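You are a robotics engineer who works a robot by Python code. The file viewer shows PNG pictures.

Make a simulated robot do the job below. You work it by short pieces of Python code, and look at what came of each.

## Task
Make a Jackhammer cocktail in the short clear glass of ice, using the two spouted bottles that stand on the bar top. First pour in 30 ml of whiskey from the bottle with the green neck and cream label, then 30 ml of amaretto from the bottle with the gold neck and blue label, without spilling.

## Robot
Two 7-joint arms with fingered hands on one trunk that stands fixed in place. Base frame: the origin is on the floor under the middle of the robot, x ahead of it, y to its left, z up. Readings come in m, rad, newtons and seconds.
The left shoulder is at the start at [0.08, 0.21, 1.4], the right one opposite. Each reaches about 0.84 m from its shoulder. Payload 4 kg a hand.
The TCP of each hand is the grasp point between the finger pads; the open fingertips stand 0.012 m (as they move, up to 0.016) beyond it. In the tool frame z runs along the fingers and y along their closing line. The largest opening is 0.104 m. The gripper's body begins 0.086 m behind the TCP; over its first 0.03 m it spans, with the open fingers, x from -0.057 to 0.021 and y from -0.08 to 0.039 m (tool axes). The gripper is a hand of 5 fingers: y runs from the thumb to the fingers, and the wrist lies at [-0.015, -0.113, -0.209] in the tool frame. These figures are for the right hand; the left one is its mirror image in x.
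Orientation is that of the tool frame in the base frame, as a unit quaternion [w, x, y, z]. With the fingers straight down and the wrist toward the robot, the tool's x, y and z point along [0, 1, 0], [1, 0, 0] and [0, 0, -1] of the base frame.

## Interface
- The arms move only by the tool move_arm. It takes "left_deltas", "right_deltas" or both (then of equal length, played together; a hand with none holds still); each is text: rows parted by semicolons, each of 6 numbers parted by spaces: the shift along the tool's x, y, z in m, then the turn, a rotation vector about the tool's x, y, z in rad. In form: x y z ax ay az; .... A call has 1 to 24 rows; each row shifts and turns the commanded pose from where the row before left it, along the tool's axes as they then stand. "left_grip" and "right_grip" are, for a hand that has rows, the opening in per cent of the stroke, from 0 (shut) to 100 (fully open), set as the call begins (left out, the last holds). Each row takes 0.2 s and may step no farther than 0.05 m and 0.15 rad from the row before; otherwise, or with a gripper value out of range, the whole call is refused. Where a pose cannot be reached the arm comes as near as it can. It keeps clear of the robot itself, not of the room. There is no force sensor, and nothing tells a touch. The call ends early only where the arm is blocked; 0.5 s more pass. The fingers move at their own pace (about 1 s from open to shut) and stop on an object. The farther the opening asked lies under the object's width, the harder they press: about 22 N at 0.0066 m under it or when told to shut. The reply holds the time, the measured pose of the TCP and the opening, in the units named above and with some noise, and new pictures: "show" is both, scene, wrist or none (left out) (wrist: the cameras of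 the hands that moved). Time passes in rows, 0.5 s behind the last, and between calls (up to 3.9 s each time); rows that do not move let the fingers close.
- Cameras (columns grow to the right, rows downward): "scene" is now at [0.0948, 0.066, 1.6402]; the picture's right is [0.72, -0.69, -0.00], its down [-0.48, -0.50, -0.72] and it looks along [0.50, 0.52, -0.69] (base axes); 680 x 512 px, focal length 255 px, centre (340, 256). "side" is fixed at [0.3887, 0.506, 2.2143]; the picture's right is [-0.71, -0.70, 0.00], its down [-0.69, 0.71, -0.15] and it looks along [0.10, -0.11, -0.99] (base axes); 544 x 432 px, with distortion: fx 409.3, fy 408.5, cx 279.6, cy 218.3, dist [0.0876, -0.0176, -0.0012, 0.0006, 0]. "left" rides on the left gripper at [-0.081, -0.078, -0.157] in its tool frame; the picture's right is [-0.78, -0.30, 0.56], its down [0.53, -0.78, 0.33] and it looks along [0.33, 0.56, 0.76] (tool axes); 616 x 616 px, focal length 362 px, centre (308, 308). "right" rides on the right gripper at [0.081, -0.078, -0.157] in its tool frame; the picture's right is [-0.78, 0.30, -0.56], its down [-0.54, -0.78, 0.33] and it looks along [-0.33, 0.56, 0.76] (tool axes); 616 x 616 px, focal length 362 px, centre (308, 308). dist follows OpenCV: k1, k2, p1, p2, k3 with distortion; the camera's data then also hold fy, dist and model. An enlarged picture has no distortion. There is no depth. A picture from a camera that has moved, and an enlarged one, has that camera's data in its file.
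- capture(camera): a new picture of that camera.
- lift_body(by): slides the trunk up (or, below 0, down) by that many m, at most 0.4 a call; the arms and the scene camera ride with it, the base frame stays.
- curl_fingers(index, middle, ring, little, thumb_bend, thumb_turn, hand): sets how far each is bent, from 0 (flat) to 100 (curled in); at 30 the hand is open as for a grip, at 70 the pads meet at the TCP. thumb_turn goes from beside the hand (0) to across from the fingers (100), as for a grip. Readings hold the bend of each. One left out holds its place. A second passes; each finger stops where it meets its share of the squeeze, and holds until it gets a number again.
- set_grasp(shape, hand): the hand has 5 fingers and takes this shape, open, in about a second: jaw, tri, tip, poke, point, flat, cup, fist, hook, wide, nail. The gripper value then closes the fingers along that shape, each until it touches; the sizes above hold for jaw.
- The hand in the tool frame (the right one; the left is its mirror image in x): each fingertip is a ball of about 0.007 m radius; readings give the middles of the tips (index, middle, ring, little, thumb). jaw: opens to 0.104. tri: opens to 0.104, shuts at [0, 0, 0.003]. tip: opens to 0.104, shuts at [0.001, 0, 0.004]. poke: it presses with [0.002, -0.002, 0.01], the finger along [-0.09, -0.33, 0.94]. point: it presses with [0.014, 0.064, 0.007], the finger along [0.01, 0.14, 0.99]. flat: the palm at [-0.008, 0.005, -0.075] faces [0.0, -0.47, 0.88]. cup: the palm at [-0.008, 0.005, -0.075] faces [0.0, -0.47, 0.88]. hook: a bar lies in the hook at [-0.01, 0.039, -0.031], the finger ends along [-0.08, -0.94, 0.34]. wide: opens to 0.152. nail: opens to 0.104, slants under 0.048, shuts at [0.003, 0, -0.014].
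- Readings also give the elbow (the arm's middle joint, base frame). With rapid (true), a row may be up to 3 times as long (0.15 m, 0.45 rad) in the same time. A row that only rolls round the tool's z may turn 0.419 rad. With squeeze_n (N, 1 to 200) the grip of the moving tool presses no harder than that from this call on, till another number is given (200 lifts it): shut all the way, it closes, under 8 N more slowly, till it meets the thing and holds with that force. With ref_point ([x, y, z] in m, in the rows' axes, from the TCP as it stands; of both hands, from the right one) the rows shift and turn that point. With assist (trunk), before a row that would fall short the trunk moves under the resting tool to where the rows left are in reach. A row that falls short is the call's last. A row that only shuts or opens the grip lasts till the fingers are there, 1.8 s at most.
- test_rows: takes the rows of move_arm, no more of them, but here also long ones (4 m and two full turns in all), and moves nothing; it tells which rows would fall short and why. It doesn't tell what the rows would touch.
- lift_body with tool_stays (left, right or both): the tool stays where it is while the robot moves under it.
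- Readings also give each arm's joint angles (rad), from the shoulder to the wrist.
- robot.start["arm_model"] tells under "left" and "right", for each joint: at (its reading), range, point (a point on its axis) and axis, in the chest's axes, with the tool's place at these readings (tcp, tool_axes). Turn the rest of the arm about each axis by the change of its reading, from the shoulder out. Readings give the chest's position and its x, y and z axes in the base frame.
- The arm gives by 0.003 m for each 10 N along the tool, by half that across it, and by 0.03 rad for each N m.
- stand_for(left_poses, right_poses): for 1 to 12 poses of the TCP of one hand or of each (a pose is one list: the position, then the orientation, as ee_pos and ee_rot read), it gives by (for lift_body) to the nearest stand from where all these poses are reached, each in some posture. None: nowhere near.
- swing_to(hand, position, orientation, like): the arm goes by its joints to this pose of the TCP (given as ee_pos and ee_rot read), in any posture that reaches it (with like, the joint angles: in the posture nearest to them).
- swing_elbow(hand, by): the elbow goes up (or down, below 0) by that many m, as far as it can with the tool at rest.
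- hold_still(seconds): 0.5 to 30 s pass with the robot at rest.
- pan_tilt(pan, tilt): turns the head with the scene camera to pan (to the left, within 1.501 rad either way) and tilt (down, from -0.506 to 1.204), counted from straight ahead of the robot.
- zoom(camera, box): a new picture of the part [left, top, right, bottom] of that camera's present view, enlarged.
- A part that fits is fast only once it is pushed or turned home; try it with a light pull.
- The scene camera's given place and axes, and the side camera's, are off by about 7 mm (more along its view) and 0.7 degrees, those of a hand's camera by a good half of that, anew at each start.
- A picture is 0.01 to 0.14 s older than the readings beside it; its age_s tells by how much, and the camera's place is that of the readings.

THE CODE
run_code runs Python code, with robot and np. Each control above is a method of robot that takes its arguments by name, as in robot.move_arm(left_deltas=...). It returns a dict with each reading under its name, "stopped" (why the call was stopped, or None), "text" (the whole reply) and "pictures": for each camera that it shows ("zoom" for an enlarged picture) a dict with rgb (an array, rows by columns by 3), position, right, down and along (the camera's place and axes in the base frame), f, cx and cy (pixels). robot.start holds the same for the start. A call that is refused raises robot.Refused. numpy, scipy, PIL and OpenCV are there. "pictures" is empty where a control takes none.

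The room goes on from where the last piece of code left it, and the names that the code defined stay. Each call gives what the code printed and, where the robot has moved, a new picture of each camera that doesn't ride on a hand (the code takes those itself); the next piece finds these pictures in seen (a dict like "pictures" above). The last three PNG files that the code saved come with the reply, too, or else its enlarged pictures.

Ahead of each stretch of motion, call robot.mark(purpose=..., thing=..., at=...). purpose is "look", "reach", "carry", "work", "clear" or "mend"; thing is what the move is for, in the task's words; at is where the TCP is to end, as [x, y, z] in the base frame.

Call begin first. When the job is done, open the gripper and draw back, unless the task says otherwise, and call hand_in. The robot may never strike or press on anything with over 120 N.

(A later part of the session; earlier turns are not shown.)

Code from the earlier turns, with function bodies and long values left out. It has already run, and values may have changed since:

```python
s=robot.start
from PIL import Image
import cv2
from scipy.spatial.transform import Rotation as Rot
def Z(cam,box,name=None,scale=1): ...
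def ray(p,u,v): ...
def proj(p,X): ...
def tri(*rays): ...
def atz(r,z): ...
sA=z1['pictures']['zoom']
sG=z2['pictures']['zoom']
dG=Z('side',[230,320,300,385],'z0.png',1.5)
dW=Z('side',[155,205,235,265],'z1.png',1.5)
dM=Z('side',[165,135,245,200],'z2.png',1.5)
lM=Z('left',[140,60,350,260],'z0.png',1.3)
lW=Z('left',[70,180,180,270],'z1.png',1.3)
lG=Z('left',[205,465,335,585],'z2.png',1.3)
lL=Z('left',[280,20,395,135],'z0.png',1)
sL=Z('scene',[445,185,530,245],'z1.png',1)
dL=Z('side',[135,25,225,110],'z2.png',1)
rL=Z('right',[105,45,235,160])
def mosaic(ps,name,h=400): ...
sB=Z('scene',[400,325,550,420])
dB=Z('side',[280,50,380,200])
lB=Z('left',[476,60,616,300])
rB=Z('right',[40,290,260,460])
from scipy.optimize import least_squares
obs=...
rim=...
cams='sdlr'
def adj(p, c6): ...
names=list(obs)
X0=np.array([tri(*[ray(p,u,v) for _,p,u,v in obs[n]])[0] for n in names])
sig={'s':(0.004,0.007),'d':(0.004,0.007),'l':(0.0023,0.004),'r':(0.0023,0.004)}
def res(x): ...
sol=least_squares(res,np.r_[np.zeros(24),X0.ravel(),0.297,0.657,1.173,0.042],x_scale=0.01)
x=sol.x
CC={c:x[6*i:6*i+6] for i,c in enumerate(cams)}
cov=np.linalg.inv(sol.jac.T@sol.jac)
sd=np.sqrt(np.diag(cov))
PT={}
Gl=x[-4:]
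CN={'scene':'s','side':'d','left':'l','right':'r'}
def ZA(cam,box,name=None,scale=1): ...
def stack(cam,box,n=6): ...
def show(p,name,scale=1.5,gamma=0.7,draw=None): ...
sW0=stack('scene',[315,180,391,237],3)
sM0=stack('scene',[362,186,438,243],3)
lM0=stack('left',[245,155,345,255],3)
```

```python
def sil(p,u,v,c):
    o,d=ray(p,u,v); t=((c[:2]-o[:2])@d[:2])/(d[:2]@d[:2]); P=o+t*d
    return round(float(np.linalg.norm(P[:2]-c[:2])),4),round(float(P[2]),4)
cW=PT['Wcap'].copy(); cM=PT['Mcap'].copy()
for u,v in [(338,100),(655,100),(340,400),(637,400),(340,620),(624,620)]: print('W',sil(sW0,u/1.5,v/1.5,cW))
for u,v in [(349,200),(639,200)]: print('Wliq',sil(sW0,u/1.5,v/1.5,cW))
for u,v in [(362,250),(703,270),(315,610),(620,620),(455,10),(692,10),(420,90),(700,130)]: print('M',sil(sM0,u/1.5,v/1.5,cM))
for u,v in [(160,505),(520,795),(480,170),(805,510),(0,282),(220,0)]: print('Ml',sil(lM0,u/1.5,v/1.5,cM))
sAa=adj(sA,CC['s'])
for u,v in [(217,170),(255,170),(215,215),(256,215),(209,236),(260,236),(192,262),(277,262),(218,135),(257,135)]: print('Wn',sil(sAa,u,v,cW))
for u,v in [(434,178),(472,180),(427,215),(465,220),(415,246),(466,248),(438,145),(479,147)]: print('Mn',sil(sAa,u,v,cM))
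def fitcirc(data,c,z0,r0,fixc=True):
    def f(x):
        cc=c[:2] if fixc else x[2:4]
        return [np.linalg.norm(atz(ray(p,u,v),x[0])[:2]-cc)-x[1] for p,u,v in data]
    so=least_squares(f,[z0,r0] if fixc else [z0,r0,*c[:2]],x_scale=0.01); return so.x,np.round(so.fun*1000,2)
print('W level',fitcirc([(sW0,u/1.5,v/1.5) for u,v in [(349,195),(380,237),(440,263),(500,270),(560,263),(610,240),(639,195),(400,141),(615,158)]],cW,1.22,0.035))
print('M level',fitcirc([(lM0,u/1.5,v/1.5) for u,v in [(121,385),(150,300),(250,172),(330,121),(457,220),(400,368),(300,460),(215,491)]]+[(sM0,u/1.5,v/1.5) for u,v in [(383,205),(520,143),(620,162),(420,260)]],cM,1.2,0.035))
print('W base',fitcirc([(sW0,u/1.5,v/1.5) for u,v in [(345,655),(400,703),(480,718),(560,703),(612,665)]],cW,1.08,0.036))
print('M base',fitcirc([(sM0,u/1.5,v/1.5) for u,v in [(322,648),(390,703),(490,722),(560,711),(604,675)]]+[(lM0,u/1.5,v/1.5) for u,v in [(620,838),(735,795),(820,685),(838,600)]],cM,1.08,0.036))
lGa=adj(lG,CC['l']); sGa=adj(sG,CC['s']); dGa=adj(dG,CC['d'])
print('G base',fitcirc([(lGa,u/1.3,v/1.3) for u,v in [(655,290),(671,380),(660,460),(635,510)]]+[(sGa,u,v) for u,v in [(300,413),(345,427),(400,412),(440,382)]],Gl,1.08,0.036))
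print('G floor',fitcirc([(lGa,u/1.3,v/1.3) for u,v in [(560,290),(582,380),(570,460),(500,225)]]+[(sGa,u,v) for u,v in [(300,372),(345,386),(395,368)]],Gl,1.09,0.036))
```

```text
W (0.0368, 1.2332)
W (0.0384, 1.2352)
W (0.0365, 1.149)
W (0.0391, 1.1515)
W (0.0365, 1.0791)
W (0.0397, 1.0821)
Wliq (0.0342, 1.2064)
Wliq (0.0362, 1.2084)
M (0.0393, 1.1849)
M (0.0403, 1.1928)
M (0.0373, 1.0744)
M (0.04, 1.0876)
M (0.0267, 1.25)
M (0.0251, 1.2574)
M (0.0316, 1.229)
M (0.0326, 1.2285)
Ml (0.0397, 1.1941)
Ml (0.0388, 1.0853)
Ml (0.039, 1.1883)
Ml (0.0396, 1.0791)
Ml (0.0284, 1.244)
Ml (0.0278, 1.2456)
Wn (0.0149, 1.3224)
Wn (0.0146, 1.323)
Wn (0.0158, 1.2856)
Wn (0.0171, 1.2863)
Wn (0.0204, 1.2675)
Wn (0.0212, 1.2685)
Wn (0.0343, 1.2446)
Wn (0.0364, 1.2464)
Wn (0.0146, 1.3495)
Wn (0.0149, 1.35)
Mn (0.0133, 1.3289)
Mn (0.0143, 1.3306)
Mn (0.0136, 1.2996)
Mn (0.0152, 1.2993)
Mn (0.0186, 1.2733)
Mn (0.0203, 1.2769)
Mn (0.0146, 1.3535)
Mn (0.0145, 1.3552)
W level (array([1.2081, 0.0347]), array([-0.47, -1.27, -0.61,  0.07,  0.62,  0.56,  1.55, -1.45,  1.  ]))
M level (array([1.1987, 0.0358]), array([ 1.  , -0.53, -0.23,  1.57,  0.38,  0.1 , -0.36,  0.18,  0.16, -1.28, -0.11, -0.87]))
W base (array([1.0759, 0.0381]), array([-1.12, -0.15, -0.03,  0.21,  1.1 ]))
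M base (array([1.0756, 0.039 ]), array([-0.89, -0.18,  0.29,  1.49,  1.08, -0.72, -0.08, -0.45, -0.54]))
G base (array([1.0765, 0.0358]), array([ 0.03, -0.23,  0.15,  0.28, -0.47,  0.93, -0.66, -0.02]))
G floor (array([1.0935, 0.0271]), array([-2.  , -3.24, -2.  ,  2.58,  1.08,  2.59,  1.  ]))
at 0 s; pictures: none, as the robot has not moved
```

```python
am=s['arm_model']['left']
CH=np.array(s['chest axes']).T; CP=np.array(s['chest position'])
qa=np.array(am['at']); rng=np.array(am['range']); JP=np.array(am['point']); JA=np.array(am['axis']); JA/=np.linalg.norm(JA,axis=1)[:,None]
def ortho(A): U,_,Vt=np.linalg.svd(A); return U@Vt
TA=ortho(np.array(am['tool_axes']).T); TP=np.array(am['tcp'])
def fk(q,dz=0):
    R=np.eye(3);t=np.zeros(3);pts=[]
    for i in range(7):
        pts.append(R@JP[i]+t)
        Ri=Rot.from_rotvec(JA[i]*(q[i]-qa[i])).as_matrix()
        t=R@(JP[i]-Ri@JP[i])+t; R=R@Ri
    o=CP+[0,0,dz]
    return CH@(R@TP+t)+o, CH@R@TA, np.array(pts)@CH.T+o
print(fk(qa)[0],fk(qa)[2])
def ik(P,R,q0,dz=0,w=0.002,qref=None):
    qref=q0 if qref is None else qref
    def f(q):
        p,r,_=fk(q,dz)
        return np.r_[(p-P),0.2*Rot.from_matrix(r@R.T).as_rotvec(),w*(q-qref)]
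    so=least_squares(f,np.clip(q0,rng[:,0]+1e-3,rng[:,1]-1e-3),bounds=(rng[:,0],rng[:,1]))
    return so.x,np.linalg.norm(so.fun[:6])
def Rg(gam):
    g=np.radians(gam); z=np.array([np.cos(g),np.sin(g),0]); x=np.array([0,0,-1.]); return np.stack([x,np.cross(z,x),z],1)
def quat(R): q=Rot.from_matrix(R).as_quat(); return [float(q[3]),*map(float,q[:3])]
def Rq(q): return Rot.from_quat([q[1],q[2],q[3],q[0]]).as_matrix()
ZB=1.076
cW=np.array([0.6302,0.5794,ZB]); cM=np.array([0.7232,0.4455,ZB])
print('bend W',PT['Wtip']-PT['Wcap'],'M',PT['Mtip']-PT['Mcap'])
rs=np.random.default_rng(0)
for nm,c,gs in (('W',cW,[-10,5,20,35]),('M',cM,[-45,-30,-15,0,15])):
    for g in gs:
        R=Rg(g); P=c+[0,0,0.11]+R[:,2]*0.02
        q,e=ik(P,R,qa)
        print(nm,g,np.round(q,2),round(e,4),'elbow',fk(q)[2][3],'wrist',fk(q)[2][5])
```

```text
[0.3193 0.3997 1.391 ] [[0.0795 0.2109 1.4706]
 [0.0795 0.2109 1.4006]
 [0.0783 0.3003 1.3908]
 [0.0654 0.507  1.3508]
 [0.1082 0.4643 1.4279]
 [0.2056 0.4147 1.6001]
 [0.2478 0.4147 1.5443]]
bend W [-0.0085  0.0056  0.0496] M [0.0107 0.0001 0.0503]
W -10 [ 1.12  0.71 -0.85  1.01  1.44  0.05  0.65] 0.0004 elbow [0.1469 0.3843 1.1644] wrist [0.4241 0.5002 1.1715]
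W 5 [ 0.21  0.63  0.67  1.05  1.08 -0.05  0.12] 0.0003 elbow [0.2437 0.2339 1.1498] wrist [0.4516 0.4501 1.1706]
W 20 [ 0.59  0.63 -0.28  0.98  1.75  0.63 -0.03] 0.0001 elbow [0.2098 0.305  1.1465] wrist [0.4911 0.4082 1.171 ]
W 35 [ 0.43  0.75 -0.19  0.77  1.66  0.96  0.07] 0.0001 elbow [0.2516 0.2937 1.1684] wrist [0.5401 0.378  1.171 ]
M -45 [ 0.66  0.88 -0.23  0.56  1.92 -0.69 -0.23] 0.0001 elbow [0.2501 0.3484 1.1948] wrist [0.5091 0.4991 1.1711]
M -30 [ 0.95  1.02 -1.43  0.82  1.15  0.27  1.49] 0.0003 elbow [0.2105 0.4299 1.2416] wrist [0.5025 0.4415 1.1712]
M -15 [ 0.6   0.68 -0.45  0.93  1.74  0.14  0.11] 0.0001 elbow [0.2185 0.3175 1.1563] wrist [0.511  0.385  1.1709]
M 0 [ 0.22  0.66  0.09  0.93 -1.49 -0.36  3.  ] 0.0057 elbow [0.2452 0.2464 1.1523] wrist [0.5318 0.3328 1.1789]
M 15 [ 0.1   0.75  0.14  0.85 -1.54 -0.69  3.  ] 0.0166 elbow [0.2685 0.2274 1.1674] wrist [0.5614 0.2903 1.1927]
at 0 s; pictures: none, as the robot has not moved
```

```python
full={c:adj(s['pictures'][c],CC[CN[c]]) for c in CN}
def warp(p,z,x0=-0.2,x1=1.1,y0=-0.1,y1=1.1,res=0.0025):
    xs=np.arange(x1,x0,-res); ys=np.arange(y1,y0,-res)
    X,Y=np.meshgrid(xs,ys,indexing='ij'); P=np.stack([X.ravel(),Y.ravel(),np.full(X.size,z)],1)
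    uv=proj(p,P); bad=(P-p['position'])@p['along']<0.02; uv[bad]=-10
    uv=uv.reshape(*X.shape,2).astype(np.float32)
    a=cv2.remap(p['rgb'],uv[...,0],uv[...,1],cv2.INTER_LINEAR)
    a=((a/255.)**0.7*255).astype(np.uint8)
    for g in np.arange(-0.2,1.11,0.2):
        cv2.line(a,(0,int((x1-g)/res)),(a.shape[1],int((x1-g)/res)),(0,160,0),1)
        cv2.line(a,(int((y1-g)/res),0),(int((y1-g)/res),a.shape[0]),(0,160,0),1)
    return a
Image.fromarray(np.hstack([warp(full[c],ZB) for c in ('side','scene','left')])).save('z0.png')
```

```text
at 0 s; pictures: z0.png
```

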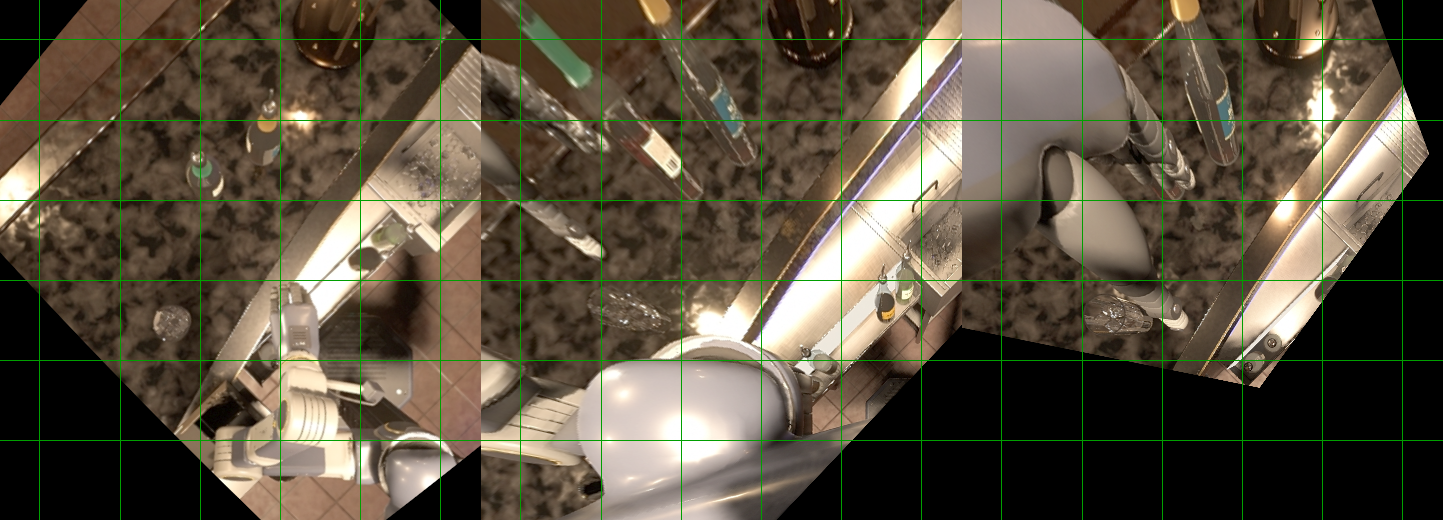

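```python
import time
P0=np.array(s['left_ee_pos']); R0=Rq(s['left_ee_rot'])
t=time.time(); h=ZA('scene',[220,90,360,230]); print('zoom time',time.time()-t)
t=time.time(); c=robot.capture(camera='side'); print('cap time',time.time()-t, list(c.keys()))
a=np.linspace(0,2*np.pi,120)
def circT(x,yc,zc,r,P=P0,R=R0): return P+np.stack([np.full_like(a,x),yc+r*np.cos(a),zc+r*np.sin(a)],1)@R.T
tips=P0+np.array(s['left_fingertips'])@R0.T
show(h,'z0.png',draw=[(circT(-0.005,0,-0.02,0.038),(0,255,0)),(tips,(255,0,0)),(P0+np.array([[0.008,0.005,-0.075]])@R0.T,(0,0,255))])
show(full['left'],'z1.png',draw=[(circT(-0.005,0,-0.02,0.038),(0,255,0)),(circT(-0.03,0,-0.02,0.035),(255,255,0)),(tips,(255,0,0))])
# orthographic-like map of the index-finger plane
ys=np.arange(-0.14,0.10,0.0004); zs=np.arange(-0.2,0.04,0.0004)
Y,Zz=np.meshgrid(ys,zs); Pp=P0+np.stack([np.full(Y.size,-0.005),Y.ravel(),Zz.ravel()],1)@R0.T
uv=proj(h,Pp).reshape(*Y.shape,2).astype(np.float32)
im=cv2.remap(h['rgb'],uv[...,0],uv[...,1],cv2.INTER_LINEAR)
cv2.circle(im,(int(0.14/0.0004),int(0.18/0.0004)),int(0.038/0.0004),(0,255,0),1)
cv2.circle(im,(int(0.14/0.0004),int(0.2/0.0004)),3,(255,0,0),-1)
Image.fromarray(im).save('z2.png')
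```

```text
zoom time 0.9938457012176514
cap time 0.6815927028656006 ['stopped', 'text', 'taken', 'pictures']
at 0 s; pictures: z0.png, z1.png, z2.png
```

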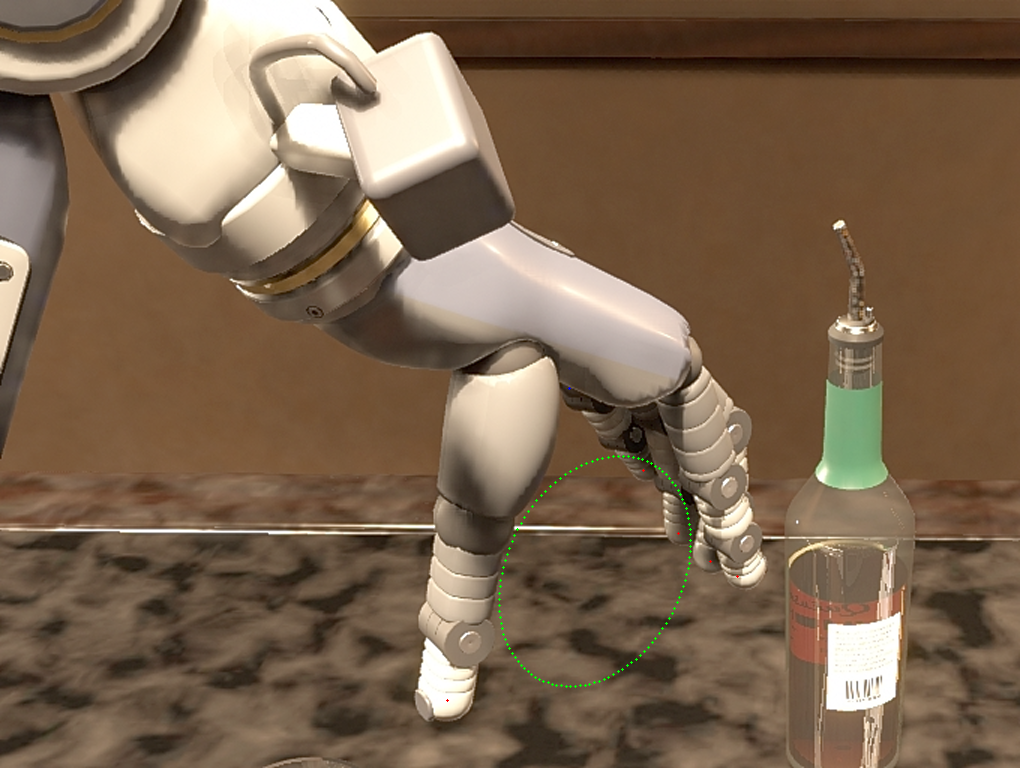

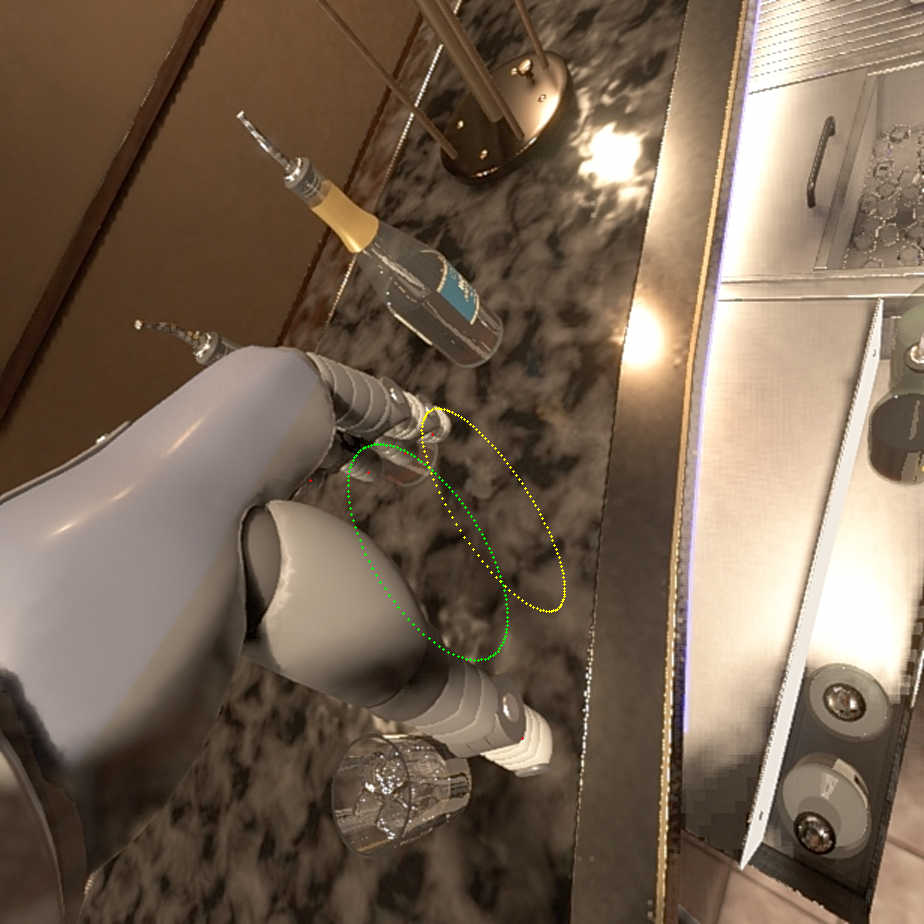

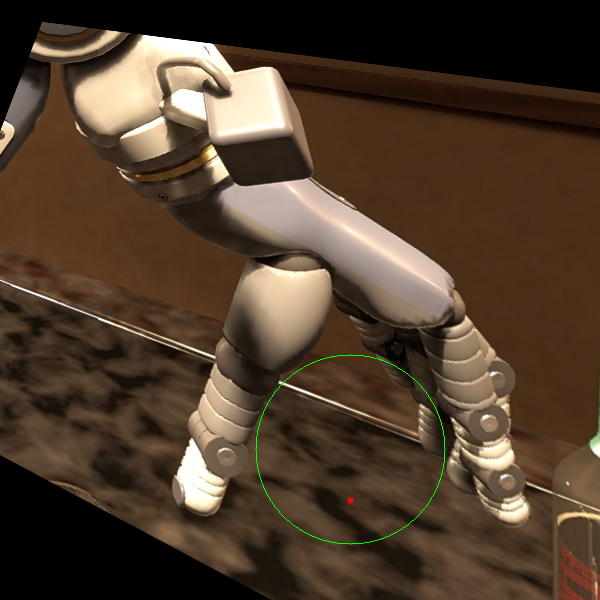

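```python
from scipy.spatial.transform import Slerp
def rows_of(start,poses):
    P,R=start; out=[]
    for p,r in poses:
        out.append(np.r_[R.T@(p-P),Rot.from_matrix(R.T@r).as_rotvec()]); P,R=p,r
    return np.array(out)
def txt(rows): return '; '.join(' '.join(f'{v:.6f}' for v in r) for r in rows)
def ease(n,a=0.25,b=0.25):
    t=(np.arange(n)+0.5)/n
    v=np.minimum(1,np.minimum(t/a if a else 9,(1-t)/b if b else 9)); return np.cumsum(v)/v.sum()
def bez(C,t):
    C=[np.array(c,float) for c in C]
    while len(C)>1: C=[(1-t)*a+t*b for a,b in zip(C[:-1],C[1:])]
    return C[0]
def slerp(Ra,Rb,t): return Ra@Rot.from_rotvec(t*Rot.from_matrix(Ra.T@Rb).as_rotvec()).as_matrix()
def simulate(poses,q,every=2):
    for i,(p,r) in enumerate(poses):
        q,e=ik(p,r,q); _,_,pts=fk(q)
        if i%every==0 or i==len(poses)-1: print(i,np.round(p,3),np.round(q,2),round(e,4),'el',np.round(pts[3],3),'wr',np.round(pts[5],3))
    return q
def grasp_pose(c,gam,h,dep=0.012,dy=0.002):
    R=Rg(gam); return c+[0,0,h]+dep*R[:,2]-dy*R[:,1],R
PgW,RgW=grasp_pose(cW,15,0.108)
Ppre=PgW-0.095*RgW[:,2]
path=[(bez([P0,P0+[0.07,0.07,-0.06],Ppre-0.07*RgW[:,2]+[0,0,0.015],Ppre],t),slerp(R0,RgW,t)) for t in ease(19,0.18,0.18)]
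rw=rows_of((P0,R0),path); print(np.linalg.norm(rw[:,:3],axis=1).max(),np.linalg.norm(rw[:,3:],axis=1).max())
q1=simulate(path,qa)
print(robot.test_rows(left_deltas=txt(rw))['text'])
def Rpour(phi,beta,th):
    f=np.radians(phi); ax=np.array([-np.sin(f),np.cos(f),0])
    return Rot.from_rotvec(ax*np.radians(th)).as_matrix()@Rg(phi-beta)
G=np.array([Gl[0],Gl[1],Gl[2]])
for phi,beta in [(140,130),(150,125),(160,125),(150,110),(135,90),(140,80),(130,75),(145,90)]:
    q=q1
    for th in (30,60,80,100,110):
        R=Rpour(phi,beta,th); tip=G+[0,0,0.025+max(0,90-th)*0.0045]; P=tip-R@np.array([-0.22,0.008,-0.018])
        q,e=ik(P,R,q); pts=fk(q)[2]
        if th in(60,100): print(phi,beta,th,np.round(P,3),np.round(q,2),round(e,4),'el',np.round(pts[3],3),'wr',np.round(pts[5],3))
```

```text
0.02540117247198624 0.14416675847280938
0 [0.324 0.403 1.387] [ 1.58  1.44 -0.54  1.92  1.61 -1.95  0.26] 0.0 el [0.065 0.506 1.345] wr [0.209 0.419 1.595]
2 [0.34  0.418 1.372] [ 1.62  1.32 -0.55  1.94  1.51 -1.86  0.29] 0.0 el [0.056 0.496 1.309] wr [0.202 0.437 1.565]
4 [0.369 0.445 1.343] [ 1.66  1.08 -0.59  1.99  1.32 -1.68  0.32] 0.0 el [0.047 0.466 1.244] wr [0.196 0.46  1.505]
6 [0.399 0.469 1.31 ] [ 1.67  0.82 -0.63  2.01  1.12 -1.46  0.35] 0.0 el [0.047 0.416 1.184] wr [0.198 0.471 1.438]
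8 [0.43  0.492 1.277] [ 1.65  0.56 -0.66  1.99  0.94 -1.21  0.38] 0.0 el [0.056 0.355 1.138] wr [0.21  0.471 1.369]
10 [0.46  0.513 1.246] [ 1.58  0.35 -0.66  1.92  0.78 -0.9   0.47] 0.0 el [0.067 0.298 1.113] wr [0.234 0.461 1.302]
12 [0.49  0.531 1.219] [ 1.44  0.22 -0.64  1.81  0.58 -0.56  0.7 ] 0.0 el [0.074 0.263 1.105] wr [0.269 0.444 1.244]
14 [0.519 0.545 1.198] [ 1.05  0.18 -0.37  1.66 -0.04 -0.29  1.41] 0.0001 el [0.091 0.246 1.102] wr [0.315 0.422 1.199]
16 [0.543 0.554 1.186] [ 0.62  0.22 -0.03  1.52 -1.01 -0.32  2.49] 0.0001 el [0.117 0.239 1.104] wr [0.361 0.4   1.174]
18 [0.551 0.556 1.184] [ 0.56  0.25 -0.02  1.47 -1.2  -0.39  2.75] 0.0 el [0.126 0.241 1.105] wr [0.378 0.392 1.169]
every row is in reach
left fingertips at the last pose, as now bent (base frame): [[0.538, 0.612, 1.193], [0.539, 0.613, 1.176], [0.535, 0.613, 1.159], [0.518, 0.605, 1.144], [0.568, 0.498, 1.187]]
140 130 60 [0.458 0.538 1.235] [ 1.87 -0.07 -1.16  1.82 -0.47 -0.21  3.  ] 0.0113 el [0.07  0.179 1.102] wr [0.285 0.371 1.188]
140 130 100 [0.469 0.528 1.25 ] [ 1.87 -0.18 -1.14  1.85  0.12 -0.1   3.  ] 0.0408 el [0.08  0.146 1.107] wr [0.287 0.35  1.185]
150 125 60 [0.477 0.568 1.234] [-0.55  0.57  1.48  1.67 -0.97 -0.17  3.  ] 0.0002 el [0.207 0.11  1.148] wr [0.358 0.364 1.203]
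150 125 100 [0.49  0.561 1.249] [-0.55  0.83  1.57  1.64 -0.52 -0.08  3.  ] 0.0 el [0.257 0.078 1.198] wr [0.388 0.346 1.225]
160 125 60 [0.49  0.601 1.234] [-0.37  1.05  1.74  1.47 -0.8   0.18  2.36] 0.0001 el [0.316 0.097 1.253] wr [0.408 0.379 1.203]
160 125 100 [0.504 0.596 1.249] [-0.37  1.12  1.7   1.41 -0.52  0.19  2.7 ] 0.0 el [0.325 0.094 1.273] wr [0.441 0.367 1.225]
150 110 60 [0.477 0.573 1.231] [-0.48  0.7   1.34  1.69 -1.1  -0.54  3.  ] 0.0002 el [0.239 0.106 1.168] wr [0.386 0.354 1.254]
150 110 100 [0.492 0.564 1.246] [-0.49  0.91  1.46  1.74 -0.61 -0.51  3.  ] 0.0 el [0.278 0.083 1.214] wr [0.382 0.356 1.283]
135 90 60 [0.45  0.534 1.226] [ 0.26  0.34  0.21  1.92 -0.63 -1.37  3.  ] 0.0 el [0.161 0.228 1.112] wr [0.351 0.337 1.317]
135 90 100 [0.464 0.52  1.241] [-0.13  0.59  0.92  2.01 -0.24 -1.42  3.  ] 0.0 el [0.234 0.175 1.145] wr [0.313 0.375 1.355]
140 80 60 [0.46  0.55  1.224] [ 0.12  0.58  0.37  1.72 -0.82 -1.54  3.  ] 0.0 el [0.228 0.222 1.14 ] wr [0.406 0.351 1.344]
140 80 100 [0.477 0.535 1.237] [-0.07  0.83  0.91  1.85 -0.46 -1.56  2.97] 0.0 el [0.291 0.18  1.189] wr [0.349 0.399 1.386]
130 75 60 [0.438 0.525 1.222] [ 0.22  0.5   0.25  1.89 -0.67 -1.67  2.86] 0.0 el [0.204 0.233 1.128] wr [0.366 0.341 1.356]
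130 75 100 [0.453 0.506 1.236] [ 0.24  0.67  0.56  1.95 -0.13 -1.87  3.  ] 0.0 el [0.25  0.242 1.155] wr [0.312 0.405 1.4  ]
145 90 60 [0.469 0.562 1.226] [-0.18  0.62  0.79  1.7  -0.99 -1.2   3.  ] 0.0001 el [0.238 0.168 1.149] wr [0.406 0.351 1.317]
145 90 100 [0.486 0.55  1.241] [-0.29  0.91  1.18  1.83 -0.58 -1.17  2.95] 0.0 el [0.296 0.127 1.209] wr [0.362 0.382 1.355]
at 0 s; pictures: scene, side
```

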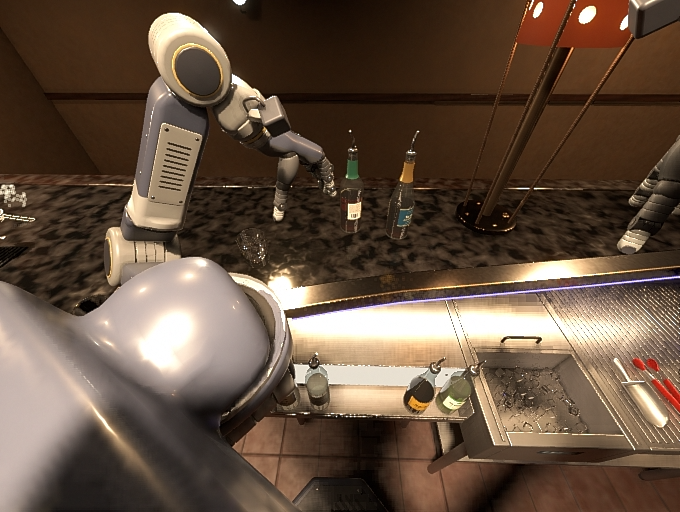

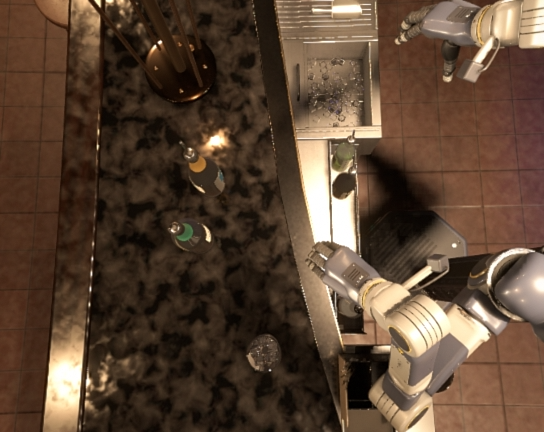

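```python
SH=fk(qa)[2][1]
def swivel(q):
    pts=fk(q)[2]; n=pts[5]-pts[1]; n/=np.linalg.norm(n)
    d=np.array([0,0,-1.]); d-=n*(d@n); d/=np.linalg.norm(d); l=np.cross(n,d)
    e=pts[3]-pts[1]; return np.degrees(np.arctan2(e@l,e@d))
def ik_sw(P,R,sw,q0,dz=0):
    def f(q):
        p,r,_=fk(q,dz)
        return np.r_[(p-P),0.2*Rot.from_matrix(r@R.T).as_rotvec(),0.002*(swivel(q)-sw)]
    so=least_squares(f,q0,method='lm'); q=so.x
    q=(q+np.pi)%(2*np.pi)-np.pi
    return q,np.linalg.norm(so.fun)
def flip(q):
    q=q.copy(); q[4]+=np.pi; q[5]*=-1; q[6]+=np.pi; return (q+np.pi)%(2*np.pi)-np.pi
def marg(q): return np.minimum(q-rng[:,0],rng[:,1]-q).min()
print('start swivel',swivel(qa))
def table(P,R,sws=(-30,0,30,60)):
    for sw in sws:
        q,e=ik_sw(P,R,sw,np.array([0.6,0.6,0,1.5,1.5,0.5,0.3]))
        if q[5]<0: q=flip(q)
        print('   sw',sw,np.round(q,2),'m',round(marg(q),2),'| flipped',np.round(flip(q)[4:],2),round(marg(flip(q)),2),'el',np.round(fk(q)[2][3],2),'' if e<1e-4 else 'FAIL')
for g in (0,15,28):
    print('grasp W',g); table(*grasp_pose(cW,g,0.108))
for phi,beta in [(140,130),(160,130),(175,130),(175,115),(190,130)]:
    R=Rpour(phi,beta,100); P=G+[0,0,0.025]-R@np.array([-0.22,0.008,-0.018]); print('pour',phi,beta,P,'wr',P+R@[0.015,-0.113,-0.209]); table(P,R)
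```

```text
start swivel 40.76588597334578
grasp W 0
   sw -30 [ 0.18  0.65  0.82  1.09 -2.    0.24  3.11] m -0.11 | flipped [ 1.14 -0.24 -0.03] 1.05 el [0.25 0.23 1.15] 
   sw 0 [ 0.62  0.54  0.    1.09  2.73  0.06 -1.16] m 0.14 | flipped [-0.42 -0.06  1.99] 1.02 el [0.19 0.29 1.13] 
   sw 30 [ 1.07  0.65 -0.82  1.09  2.    0.29  0.02] m 0.8 | flipped [-1.14 -0.29 -3.12] -0.12 el [0.15 0.37 1.15] 
   sw 60 [ 1.24  0.89 -1.4   1.09  2.15  0.52  0.35] m 0.63 | flipped [-0.99 -0.52 -2.79] 0.22 el [0.14 0.44 1.21] 
grasp W 15
   sw -30 [0.06 0.66 0.8  1.06 1.02 0.17 0.09] m 1.02 | flipped [-2.12 -0.17 -3.05] -0.05 el [0.25 0.21 1.16] 
   sw 0 [ 0.49  0.56  0.    1.06  1.67  0.42 -0.11] m 1.02 | flipped [-1.47 -0.42  3.03] -0.03 el [0.21 0.28 1.14] 
   sw 30 [ 0.91  0.66 -0.8   1.06  2.01  0.68  0.03] m 0.85 | flipped [-1.13 -0.68 -3.12] -0.11 el [0.18 0.36 1.16] 
   sw 60 [ 1.08  0.9  -1.38  1.06  2.32  0.89  0.23] m 0.54 | flipped [-0.82 -0.89 -2.91] 0.09 el [0.17 0.42 1.21] 
grasp W 28
   sw -30 [0.04 0.73 0.74 0.93 1.01 0.53 0.11] m 0.89 | flipped [-2.13 -0.53 -3.03] -0.03 el [0.27 0.21 1.17] 
   sw 0 [0.38 0.65 0.   0.92 1.57 0.75 0.  ] m 0.89 | flipped [-1.57 -0.75 -3.14] -0.14 el [0.23 0.27 1.15] 
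   sw 30 [ 0.72  0.73 -0.74  0.92  2.    0.98  0.06] m 0.86 | flipped [-1.14 -0.98 -3.08] -0.07 el [0.21 0.35 1.17] 
   sw 60 [ 0.89  0.93 -1.32  0.92  2.4   1.16  0.22] m 0.47 | flipped [-0.75 -1.16 -2.92] 0.08 el [0.21 0.41 1.22] 
pour 140 130 [0.4686 0.5285 1.2502] wr [0.3367 0.3354 1.2057]
   sw -30 [-0.78  0.43  1.55  1.79  2.56  0.15  0.32] m 0.3 | flipped [-0.58 -0.15 -2.82] 0.18 el [0.15 0.11 1.13] 
   sw 0 [0.45 0.08 0.   1.78 2.04 0.49 1.2 ] m 0.78 | flipped [-1.1  -0.49 -1.94] 0.78 el [0.08 0.21 1.1 ] 
   sw 30 [ 1.68  0.43 -1.55  1.78  2.12  0.85  1.52] m 0.19 | flipped [-1.02 -0.85 -1.62] 0.19 el [0.05 0.33 1.13] 
   sw 60 [ 1.6   0.83 -1.82  1.78  2.3   1.17  1.8 ] m 0.26 | flipped [-0.84 -1.17 -1.34] 0.26 el [0.05 0.43 1.2 ] 
pour 160 130 [0.5031 0.5942 1.2502] wr [0.4452 0.3676 1.2057]
   sw -30 [-0.19  0.59  0.94  1.35  1.25  0.51  1.54] m 1.21 | flipped [-1.89 -0.51 -1.6 ] 0.97 el [0.23 0.17 1.15] 
   sw 0 [0.4  0.44 0.   1.35 1.7  0.84 1.49] m 1.16 | flipped [-1.44 -0.84 -1.65] 1.17 el [0.18 0.25 1.12] 
   sw 30 [ 1.    0.59 -0.94  1.35  2.05  1.15  1.61] m 0.81 | flipped [-1.09 -1.15 -1.53] 0.86 el [0.15 0.35 1.15] 
   sw 60 [ 1.17  0.9  -1.48  1.35  2.4   1.41  1.82] m 0.46 | flipped [-0.74 -1.41 -1.32] 0.6 el [0.15 0.43 1.21] 
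pour 175 130 [0.513  0.6491 1.2502] wr [0.5157 0.4153 1.2057]
   sw -30 [0.12 0.8  0.7  0.92 1.04 0.83 1.76] m 0.89 | flipped [-2.1  -0.83 -1.38] 0.76 el [0.29 0.22 1.18] 
   sw 0 [0.44 0.72 0.   0.92 1.55 1.05 1.69] m 0.89 | flipped [-1.59 -1.05 -1.46] 0.89 el [0.25 0.29 1.16] 
   sw 30 [ 0.75  0.8  -0.7   0.92  2.01  1.28  1.74] m 0.73 | flipped [-1.14 -1.28 -1.4 ] 0.73 el [0.22 0.36 1.18] 
   sw 60 [ 0.91  1.   -1.27  0.92  2.45  1.46  1.88] m 0.41 | flipped [-0.69 -1.46 -1.26] 0.54 el [0.22 0.42 1.23] 
pour 175 115 [0.5139 0.6534 1.2474] wr [0.5055 0.416  1.2638]
   sw -30 [0.09 0.84 0.7  1.09 1.54 0.83 1.27] m 1.06 | flipped [-1.6  -0.83 -1.87] 1.06 el [0.29 0.22 1.19] 
   sw 0 [0.45 0.74 0.   1.09 1.96 1.1  1.33] m 0.9 | flipped [-1.18 -1.1  -1.81] 0.91 el [0.25 0.29 1.17] 
   sw 30 [ 0.8   0.84 -0.7   1.09  2.35  1.32  1.49] m 0.51 | flipped [-0.79 -1.32 -1.65] 0.69 el [0.22 0.37 1.19] 
   sw 60 [ 0.99  1.06 -1.26  1.09  2.76  1.47  1.72] m 0.1 | flipped [-0.38 -1.47 -1.43] 0.54 el [0.21 0.44 1.25] 
pour 190 130 [0.5083 0.7047 1.2502] wr [0.5714 0.4795 1.2057]
   sw -30 [0.45 1.15 0.54 0.19 0.91 1.23 2.03] m 0.16 | flipped [-2.23 -1.23 -1.11] 0.16 el [0.33 0.32 1.26] 
   sw 0 [0.5  1.14 0.   0.19 1.44 1.28 2.01] m 0.16 | flipped [-1.7  -1.28 -1.13] 0.16 el [0.31 0.34 1.26] 
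   sw 30 [ 0.55  1.15 -0.54  0.19  1.96  1.33  2.02] m 0.16 | flipped [-1.18 -1.33 -1.12] 0.16 el [0.3  0.36 1.26] 
   sw 60 [ 0.59  1.19 -1.08  0.19  2.47  1.37  2.05] m 0.16 | flipped [-0.67 -1.37 -1.09] 0.16 el [0.3  0.38 1.28]
at 0 s; pictures: none, as the robot has not moved
```

```python
for g in (-30,-20,-10):
    print('grasp M',g); table(*grasp_pose(cM,g,0.103),sws=(-30,0,30))
for phi,beta in [(140,90),(140,105),(150,90),(150,105),(150,120)]:
    R=Rpour(phi,beta,100); P=G+[0,0,0.025]-R@np.array([-0.23,0.004,-0.002]); print('pour',phi,beta,P,'wr',P+R@[0.015,-0.113,-0.209]); table(P,R,sws=(-45,-20,0,20))
qpre,e=ik_sw(Ppre,RgW,20,np.array([0.9,0.5,-0.6,1.5,2.0,0.6,0.0])); print(qpre,e)
for t in np.linspace(0,1,11):
    q=qa+(qpre-qa)*t; p,r,pts=fk(q)
    tp=p+np.array(s['left_fingertips'])@r.T
    print(round(t,1),p,'el',pts[3],'wr',pts[5],'minz',tp[:,2].min().round(3),'dW',np.linalg.norm(tp[:,:2]-cW[:2],axis=1).min().round(3),'dG',np.linalg.norm(tp[:,:2]-G[:2],axis=1).min().round(3))
```

```text
grasp M -30
   sw -30 [ 0.21  0.76  0.7   0.84 -1.9   0.6   2.98] m 0.02 | flipped [ 1.24 -0.6  -0.16] 0.8 el [0.27 0.24 1.17] 
   sw 0 [ 0.51  0.69  0.    0.84 -1.47  0.39  3.03] m -0.03 | flipped [ 1.67 -0.39 -0.11] 0.8 el [0.23 0.3  1.16] 
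   sw 30 [ 0.81  0.76 -0.7   0.84 -0.65  0.21  2.68] m 0.32 | flipped [ 2.49 -0.21 -0.46] 0.37 el [0.21 0.36 1.17] 
grasp M -20
   sw -30 [ 0.09  0.72  0.74  0.93 -1.87  0.37  2.96] m 0.04 | flipped [ 1.27 -0.37 -0.18] 0.89 el [0.27 0.21 1.17] 
   sw 0 [ 0.43  0.63  0.    0.93 -1.5   0.14  3.07] m -0.07 | flipped [ 1.64 -0.14 -0.07] 0.89 el [0.23 0.28 1.15] 
   sw 30 [ 0.78  0.72 -0.74  0.93  1.42  0.11  0.62] m 0.89 | flipped [-1.72 -0.11 -2.53] 0.48 el [0.2  0.35 1.17] 
grasp M -10
   sw -30 [-0.02  0.7   0.76  0.96 -1.56  0.12  2.67] m 0.33 | flipped [ 1.58 -0.12 -0.47] 0.92 el [0.26 0.19 1.16] 
   sw 0 [0.35 0.61 0.   0.96 1.57 0.12 0.  ] m 0.92 | flipped [-1.57 -0.12 -3.14] -0.14 el [0.23 0.26 1.14] 
   sw 30 [ 0.71  0.7  -0.76  0.96  1.89  0.36  0.16] m 0.92 | flipped [-1.26 -0.36 -2.99] 0.02 el [0.21 0.34 1.16] 
pour 140 90 [0.4737 0.5155 1.2384] wr [0.3357 0.3585 1.3523]
   sw -45 [-0.39  0.84  1.22  1.97  2.65  1.25 -0.26] m 0.21 | flipped [-0.49 -1.25  2.88] 0.12 el [0.27 0.11 1.19] 
   sw -20 [-0.07  0.53  0.73  1.97  2.81  1.4   0.08] m 0.05 | flipped [-0.33 -1.4  -3.06] -0.06 el [0.22 0.19 1.13] 
   sw 0 [0.52 0.43 0.   1.97 2.96 1.47 0.37] m -0.1 | flipped [-0.18 -1.47 -2.77] 0.23 el [0.17 0.26 1.12] 
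   sw 20 [ 1.12  0.53 -0.72  1.97  3.13  1.5   0.66] m -0.27 | flipped [-0.01 -1.5  -2.48] 0.51 el [0.13 0.34 1.13] 
pour 140 105 [0.473  0.5147 1.2388] wr [0.3284 0.3343 1.2956]
   sw -45 [-0.63  0.73  1.47  1.98  2.8   0.82 -0.26] m 0.07 | flipped [-0.34 -0.82  2.88] 0.12 el [0.23 0.08 1.18] 
   sw -20 [-0.42  0.38  1.04  1.98  2.76  0.95  0.18] m 0.11 | flipped [-0.39 -0.95 -2.96] 0.04 el [0.17 0.15 1.12] 
   sw 0 [0.46 0.22 0.   1.98 2.77 1.06 0.51] m 0.09 | flipped [-0.37 -1.06 -2.64] 0.37 el [0.12 0.23 1.1 ] 
   sw 20 [ 1.34  0.38 -1.04  1.98  2.83  1.15  0.81] m 0.03 | flipped [-0.31 -1.15 -2.33] 0.53 el [0.09 0.31 1.12] 
pour 150 90 [0.496  0.548  1.2384] wr [0.3873 0.3694 1.3523]
   sw -45 [-0.31  0.89  1.12  1.77  2.43  1.13  0.  ] m 0.43 | flipped [-0.71 -1.13 -3.14] -0.14 el [0.29 0.13 1.21] 
   sw -20 [0.01 0.63 0.61 1.77 2.61 1.32 0.29] m 0.25 | flipped [-0.53 -1.32 -2.85] 0.15 el [0.24 0.2  1.15] 
   sw 0 [0.47 0.55 0.   1.77 2.79 1.44 0.54] m 0.08 | flipped [-0.36 -1.44 -2.6 ] 0.4 el [0.2  0.27 1.13] 
   sw 20 [ 0.94  0.63 -0.61  1.77  2.98  1.51  0.8 ] m -0.12 | flipped [-0.16 -1.51 -2.34] 0.5 el [0.17 0.35 1.15] 
pour 150 105 [0.4954 0.547  1.2388] wr [0.3844 0.3443 1.2956]
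   sw -45 [-0.48  0.78  1.29  1.77  2.42  0.72  0.11] m 0.44 | flipped [-0.72 -0.72 -3.03] -0.03 el [0.25 0.1  1.18] 
   sw -20 [-0.19  0.49  0.77  1.77  2.46  0.94  0.46] m 0.4 | flipped [-0.68 -0.94 -2.68] 0.32 el [0.2  0.17 1.13] 
   sw 0 [0.41 0.38 0.   1.77 2.55 1.1  0.71] m 0.31 | flipped [-0.59 -1.1  -2.43] 0.57 el [0.16 0.25 1.11] 
   sw 20 [ 1.01  0.49 -0.77  1.77  2.67  1.24  0.97] m 0.19 | flipped [-0.47 -1.24 -2.17] 0.77 el [0.14 0.33 1.13] 
pour 150 120 [0.4948 0.546  1.2389] wr [0.3899 0.3324 1.2349]
   sw -45 [-0.59  0.69  1.43  1.68  2.14  0.31  0.48] m 0.72 | flipped [-1.   -0.31 -2.67] 0.34 el [0.23 0.09 1.17] 
   sw -20 [-0.35  0.39  0.92  1.68  2.08  0.59  0.86] m 0.78 | flipped [-1.06 -0.59 -2.28] 0.72 el [0.17 0.16 1.12] 
   sw 0 [0.37 0.27 0.   1.68 2.16 0.81 1.07] m 0.7 | flipped [-0.98 -0.81 -2.07] 0.89 el [0.14 0.23 1.11] 
   sw 20 [ 1.09  0.39 -0.92  1.68  2.27  1.02  1.27] m 0.59 | flipped [-0.87 -1.02 -1.88] 0.77 el [0.11 0.31 1.12] 
[ 1.2472  0.3627 -0.9319  1.4667  2.0278  0.6032 -0.201 ] 2.586280795959827e-16
0.0 [0.3193 0.3997 1.391 ] el [0.0654 0.507  1.3508] wr [0.2056 0.4147 1.6001] minz 1.387 dW 0.288 dG 0.23
0.1 [0.3733 0.3762 1.3988] el [0.0746 0.5002 1.319 ] wr [0.2246 0.4427 1.573 ] minz 1.385 dW 0.257 dG 0.275
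0.2 [0.4201 0.3606 1.417 ] el [0.0831 0.4897 1.2882] wr [0.2453 0.466  1.5402] minz 1.391 dW 0.235 dG 0.304
0.3 [0.4602 0.3585 1.4393] el [0.0906 0.4757 1.2588] wr [0.2669 0.4833 1.5021] minz 1.404 dW 0.21 dG 0.325
0.4 [0.4942 0.3726 1.458 ] el [0.0969 0.4585 1.231 ] wr [0.2888 0.4939 1.4596] minz 1.417 dW 0.177 dG 0.33
0.5 [0.5229 0.402  1.4647] el [0.1016 0.4384 1.2053] wr [0.3102 0.497  1.4136] minz 1.423 dW 0.135 dG 0.321
0.6 [0.5463 0.442  1.4525] el [0.1044 0.4156 1.1819] wr [0.3301 0.4921 1.3651] minz 1.415 dW 0.09 dG 0.307
0.7 [0.5632 0.4856 1.4171] el [0.1053 0.3906 1.161 ] wr [0.3477 0.4791 1.3151] minz 1.388 dW 0.054 dG 0.293
0.8 [0.5716 0.5243 1.3576] el [0.104  0.3637 1.1429] wr [0.3621 0.4579 1.2649] minz 1.333 dW 0.046 dG 0.277
0.9 [0.5684 0.5498 1.2776] el [0.1005 0.3355 1.1279] wr [0.3724 0.4287 1.2158] minz 1.241 dW 0.068 dG 0.256
1.0 [0.5505 0.556  1.184 ] el [0.0946 0.3064 1.116 ] wr [0.3778 0.3923 1.169 ] minz 1.141 dW 0.097 dG 0.224
at 0 s; pictures: none, as the robot has not moved
```

```python
sR=ZA('scene',[260,335,360,425]); lR=ZA('left',[486,430,616,600]); sE=ZA('scene',[80,190,220,310])
mosaic([sR,lR],'z0.png')
el=np.array(s['left_elbow'])
def sph(c,r,p):
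    return c+r*(np.outer(np.cos(a),p['right'])+np.outer(np.sin(a),p['down']))
pts=fk(qa)[2]
show(full['side'],'z1.png',scale=2,draw=[(sph(el,0.06,full['side']),(0,255,0)),(sph(pts[5],0.06,full['side']),(0,255,0))])
show(full['scene'],'z2.png',scale=1.6,draw=[(sph(el,0.06,full['scene']),(0,255,0)),(sph(pts[5],0.06,full['scene']),(0,255,0))])
```

```text
at 0 s; pictures: z0.png, z1.png, z2.png
```

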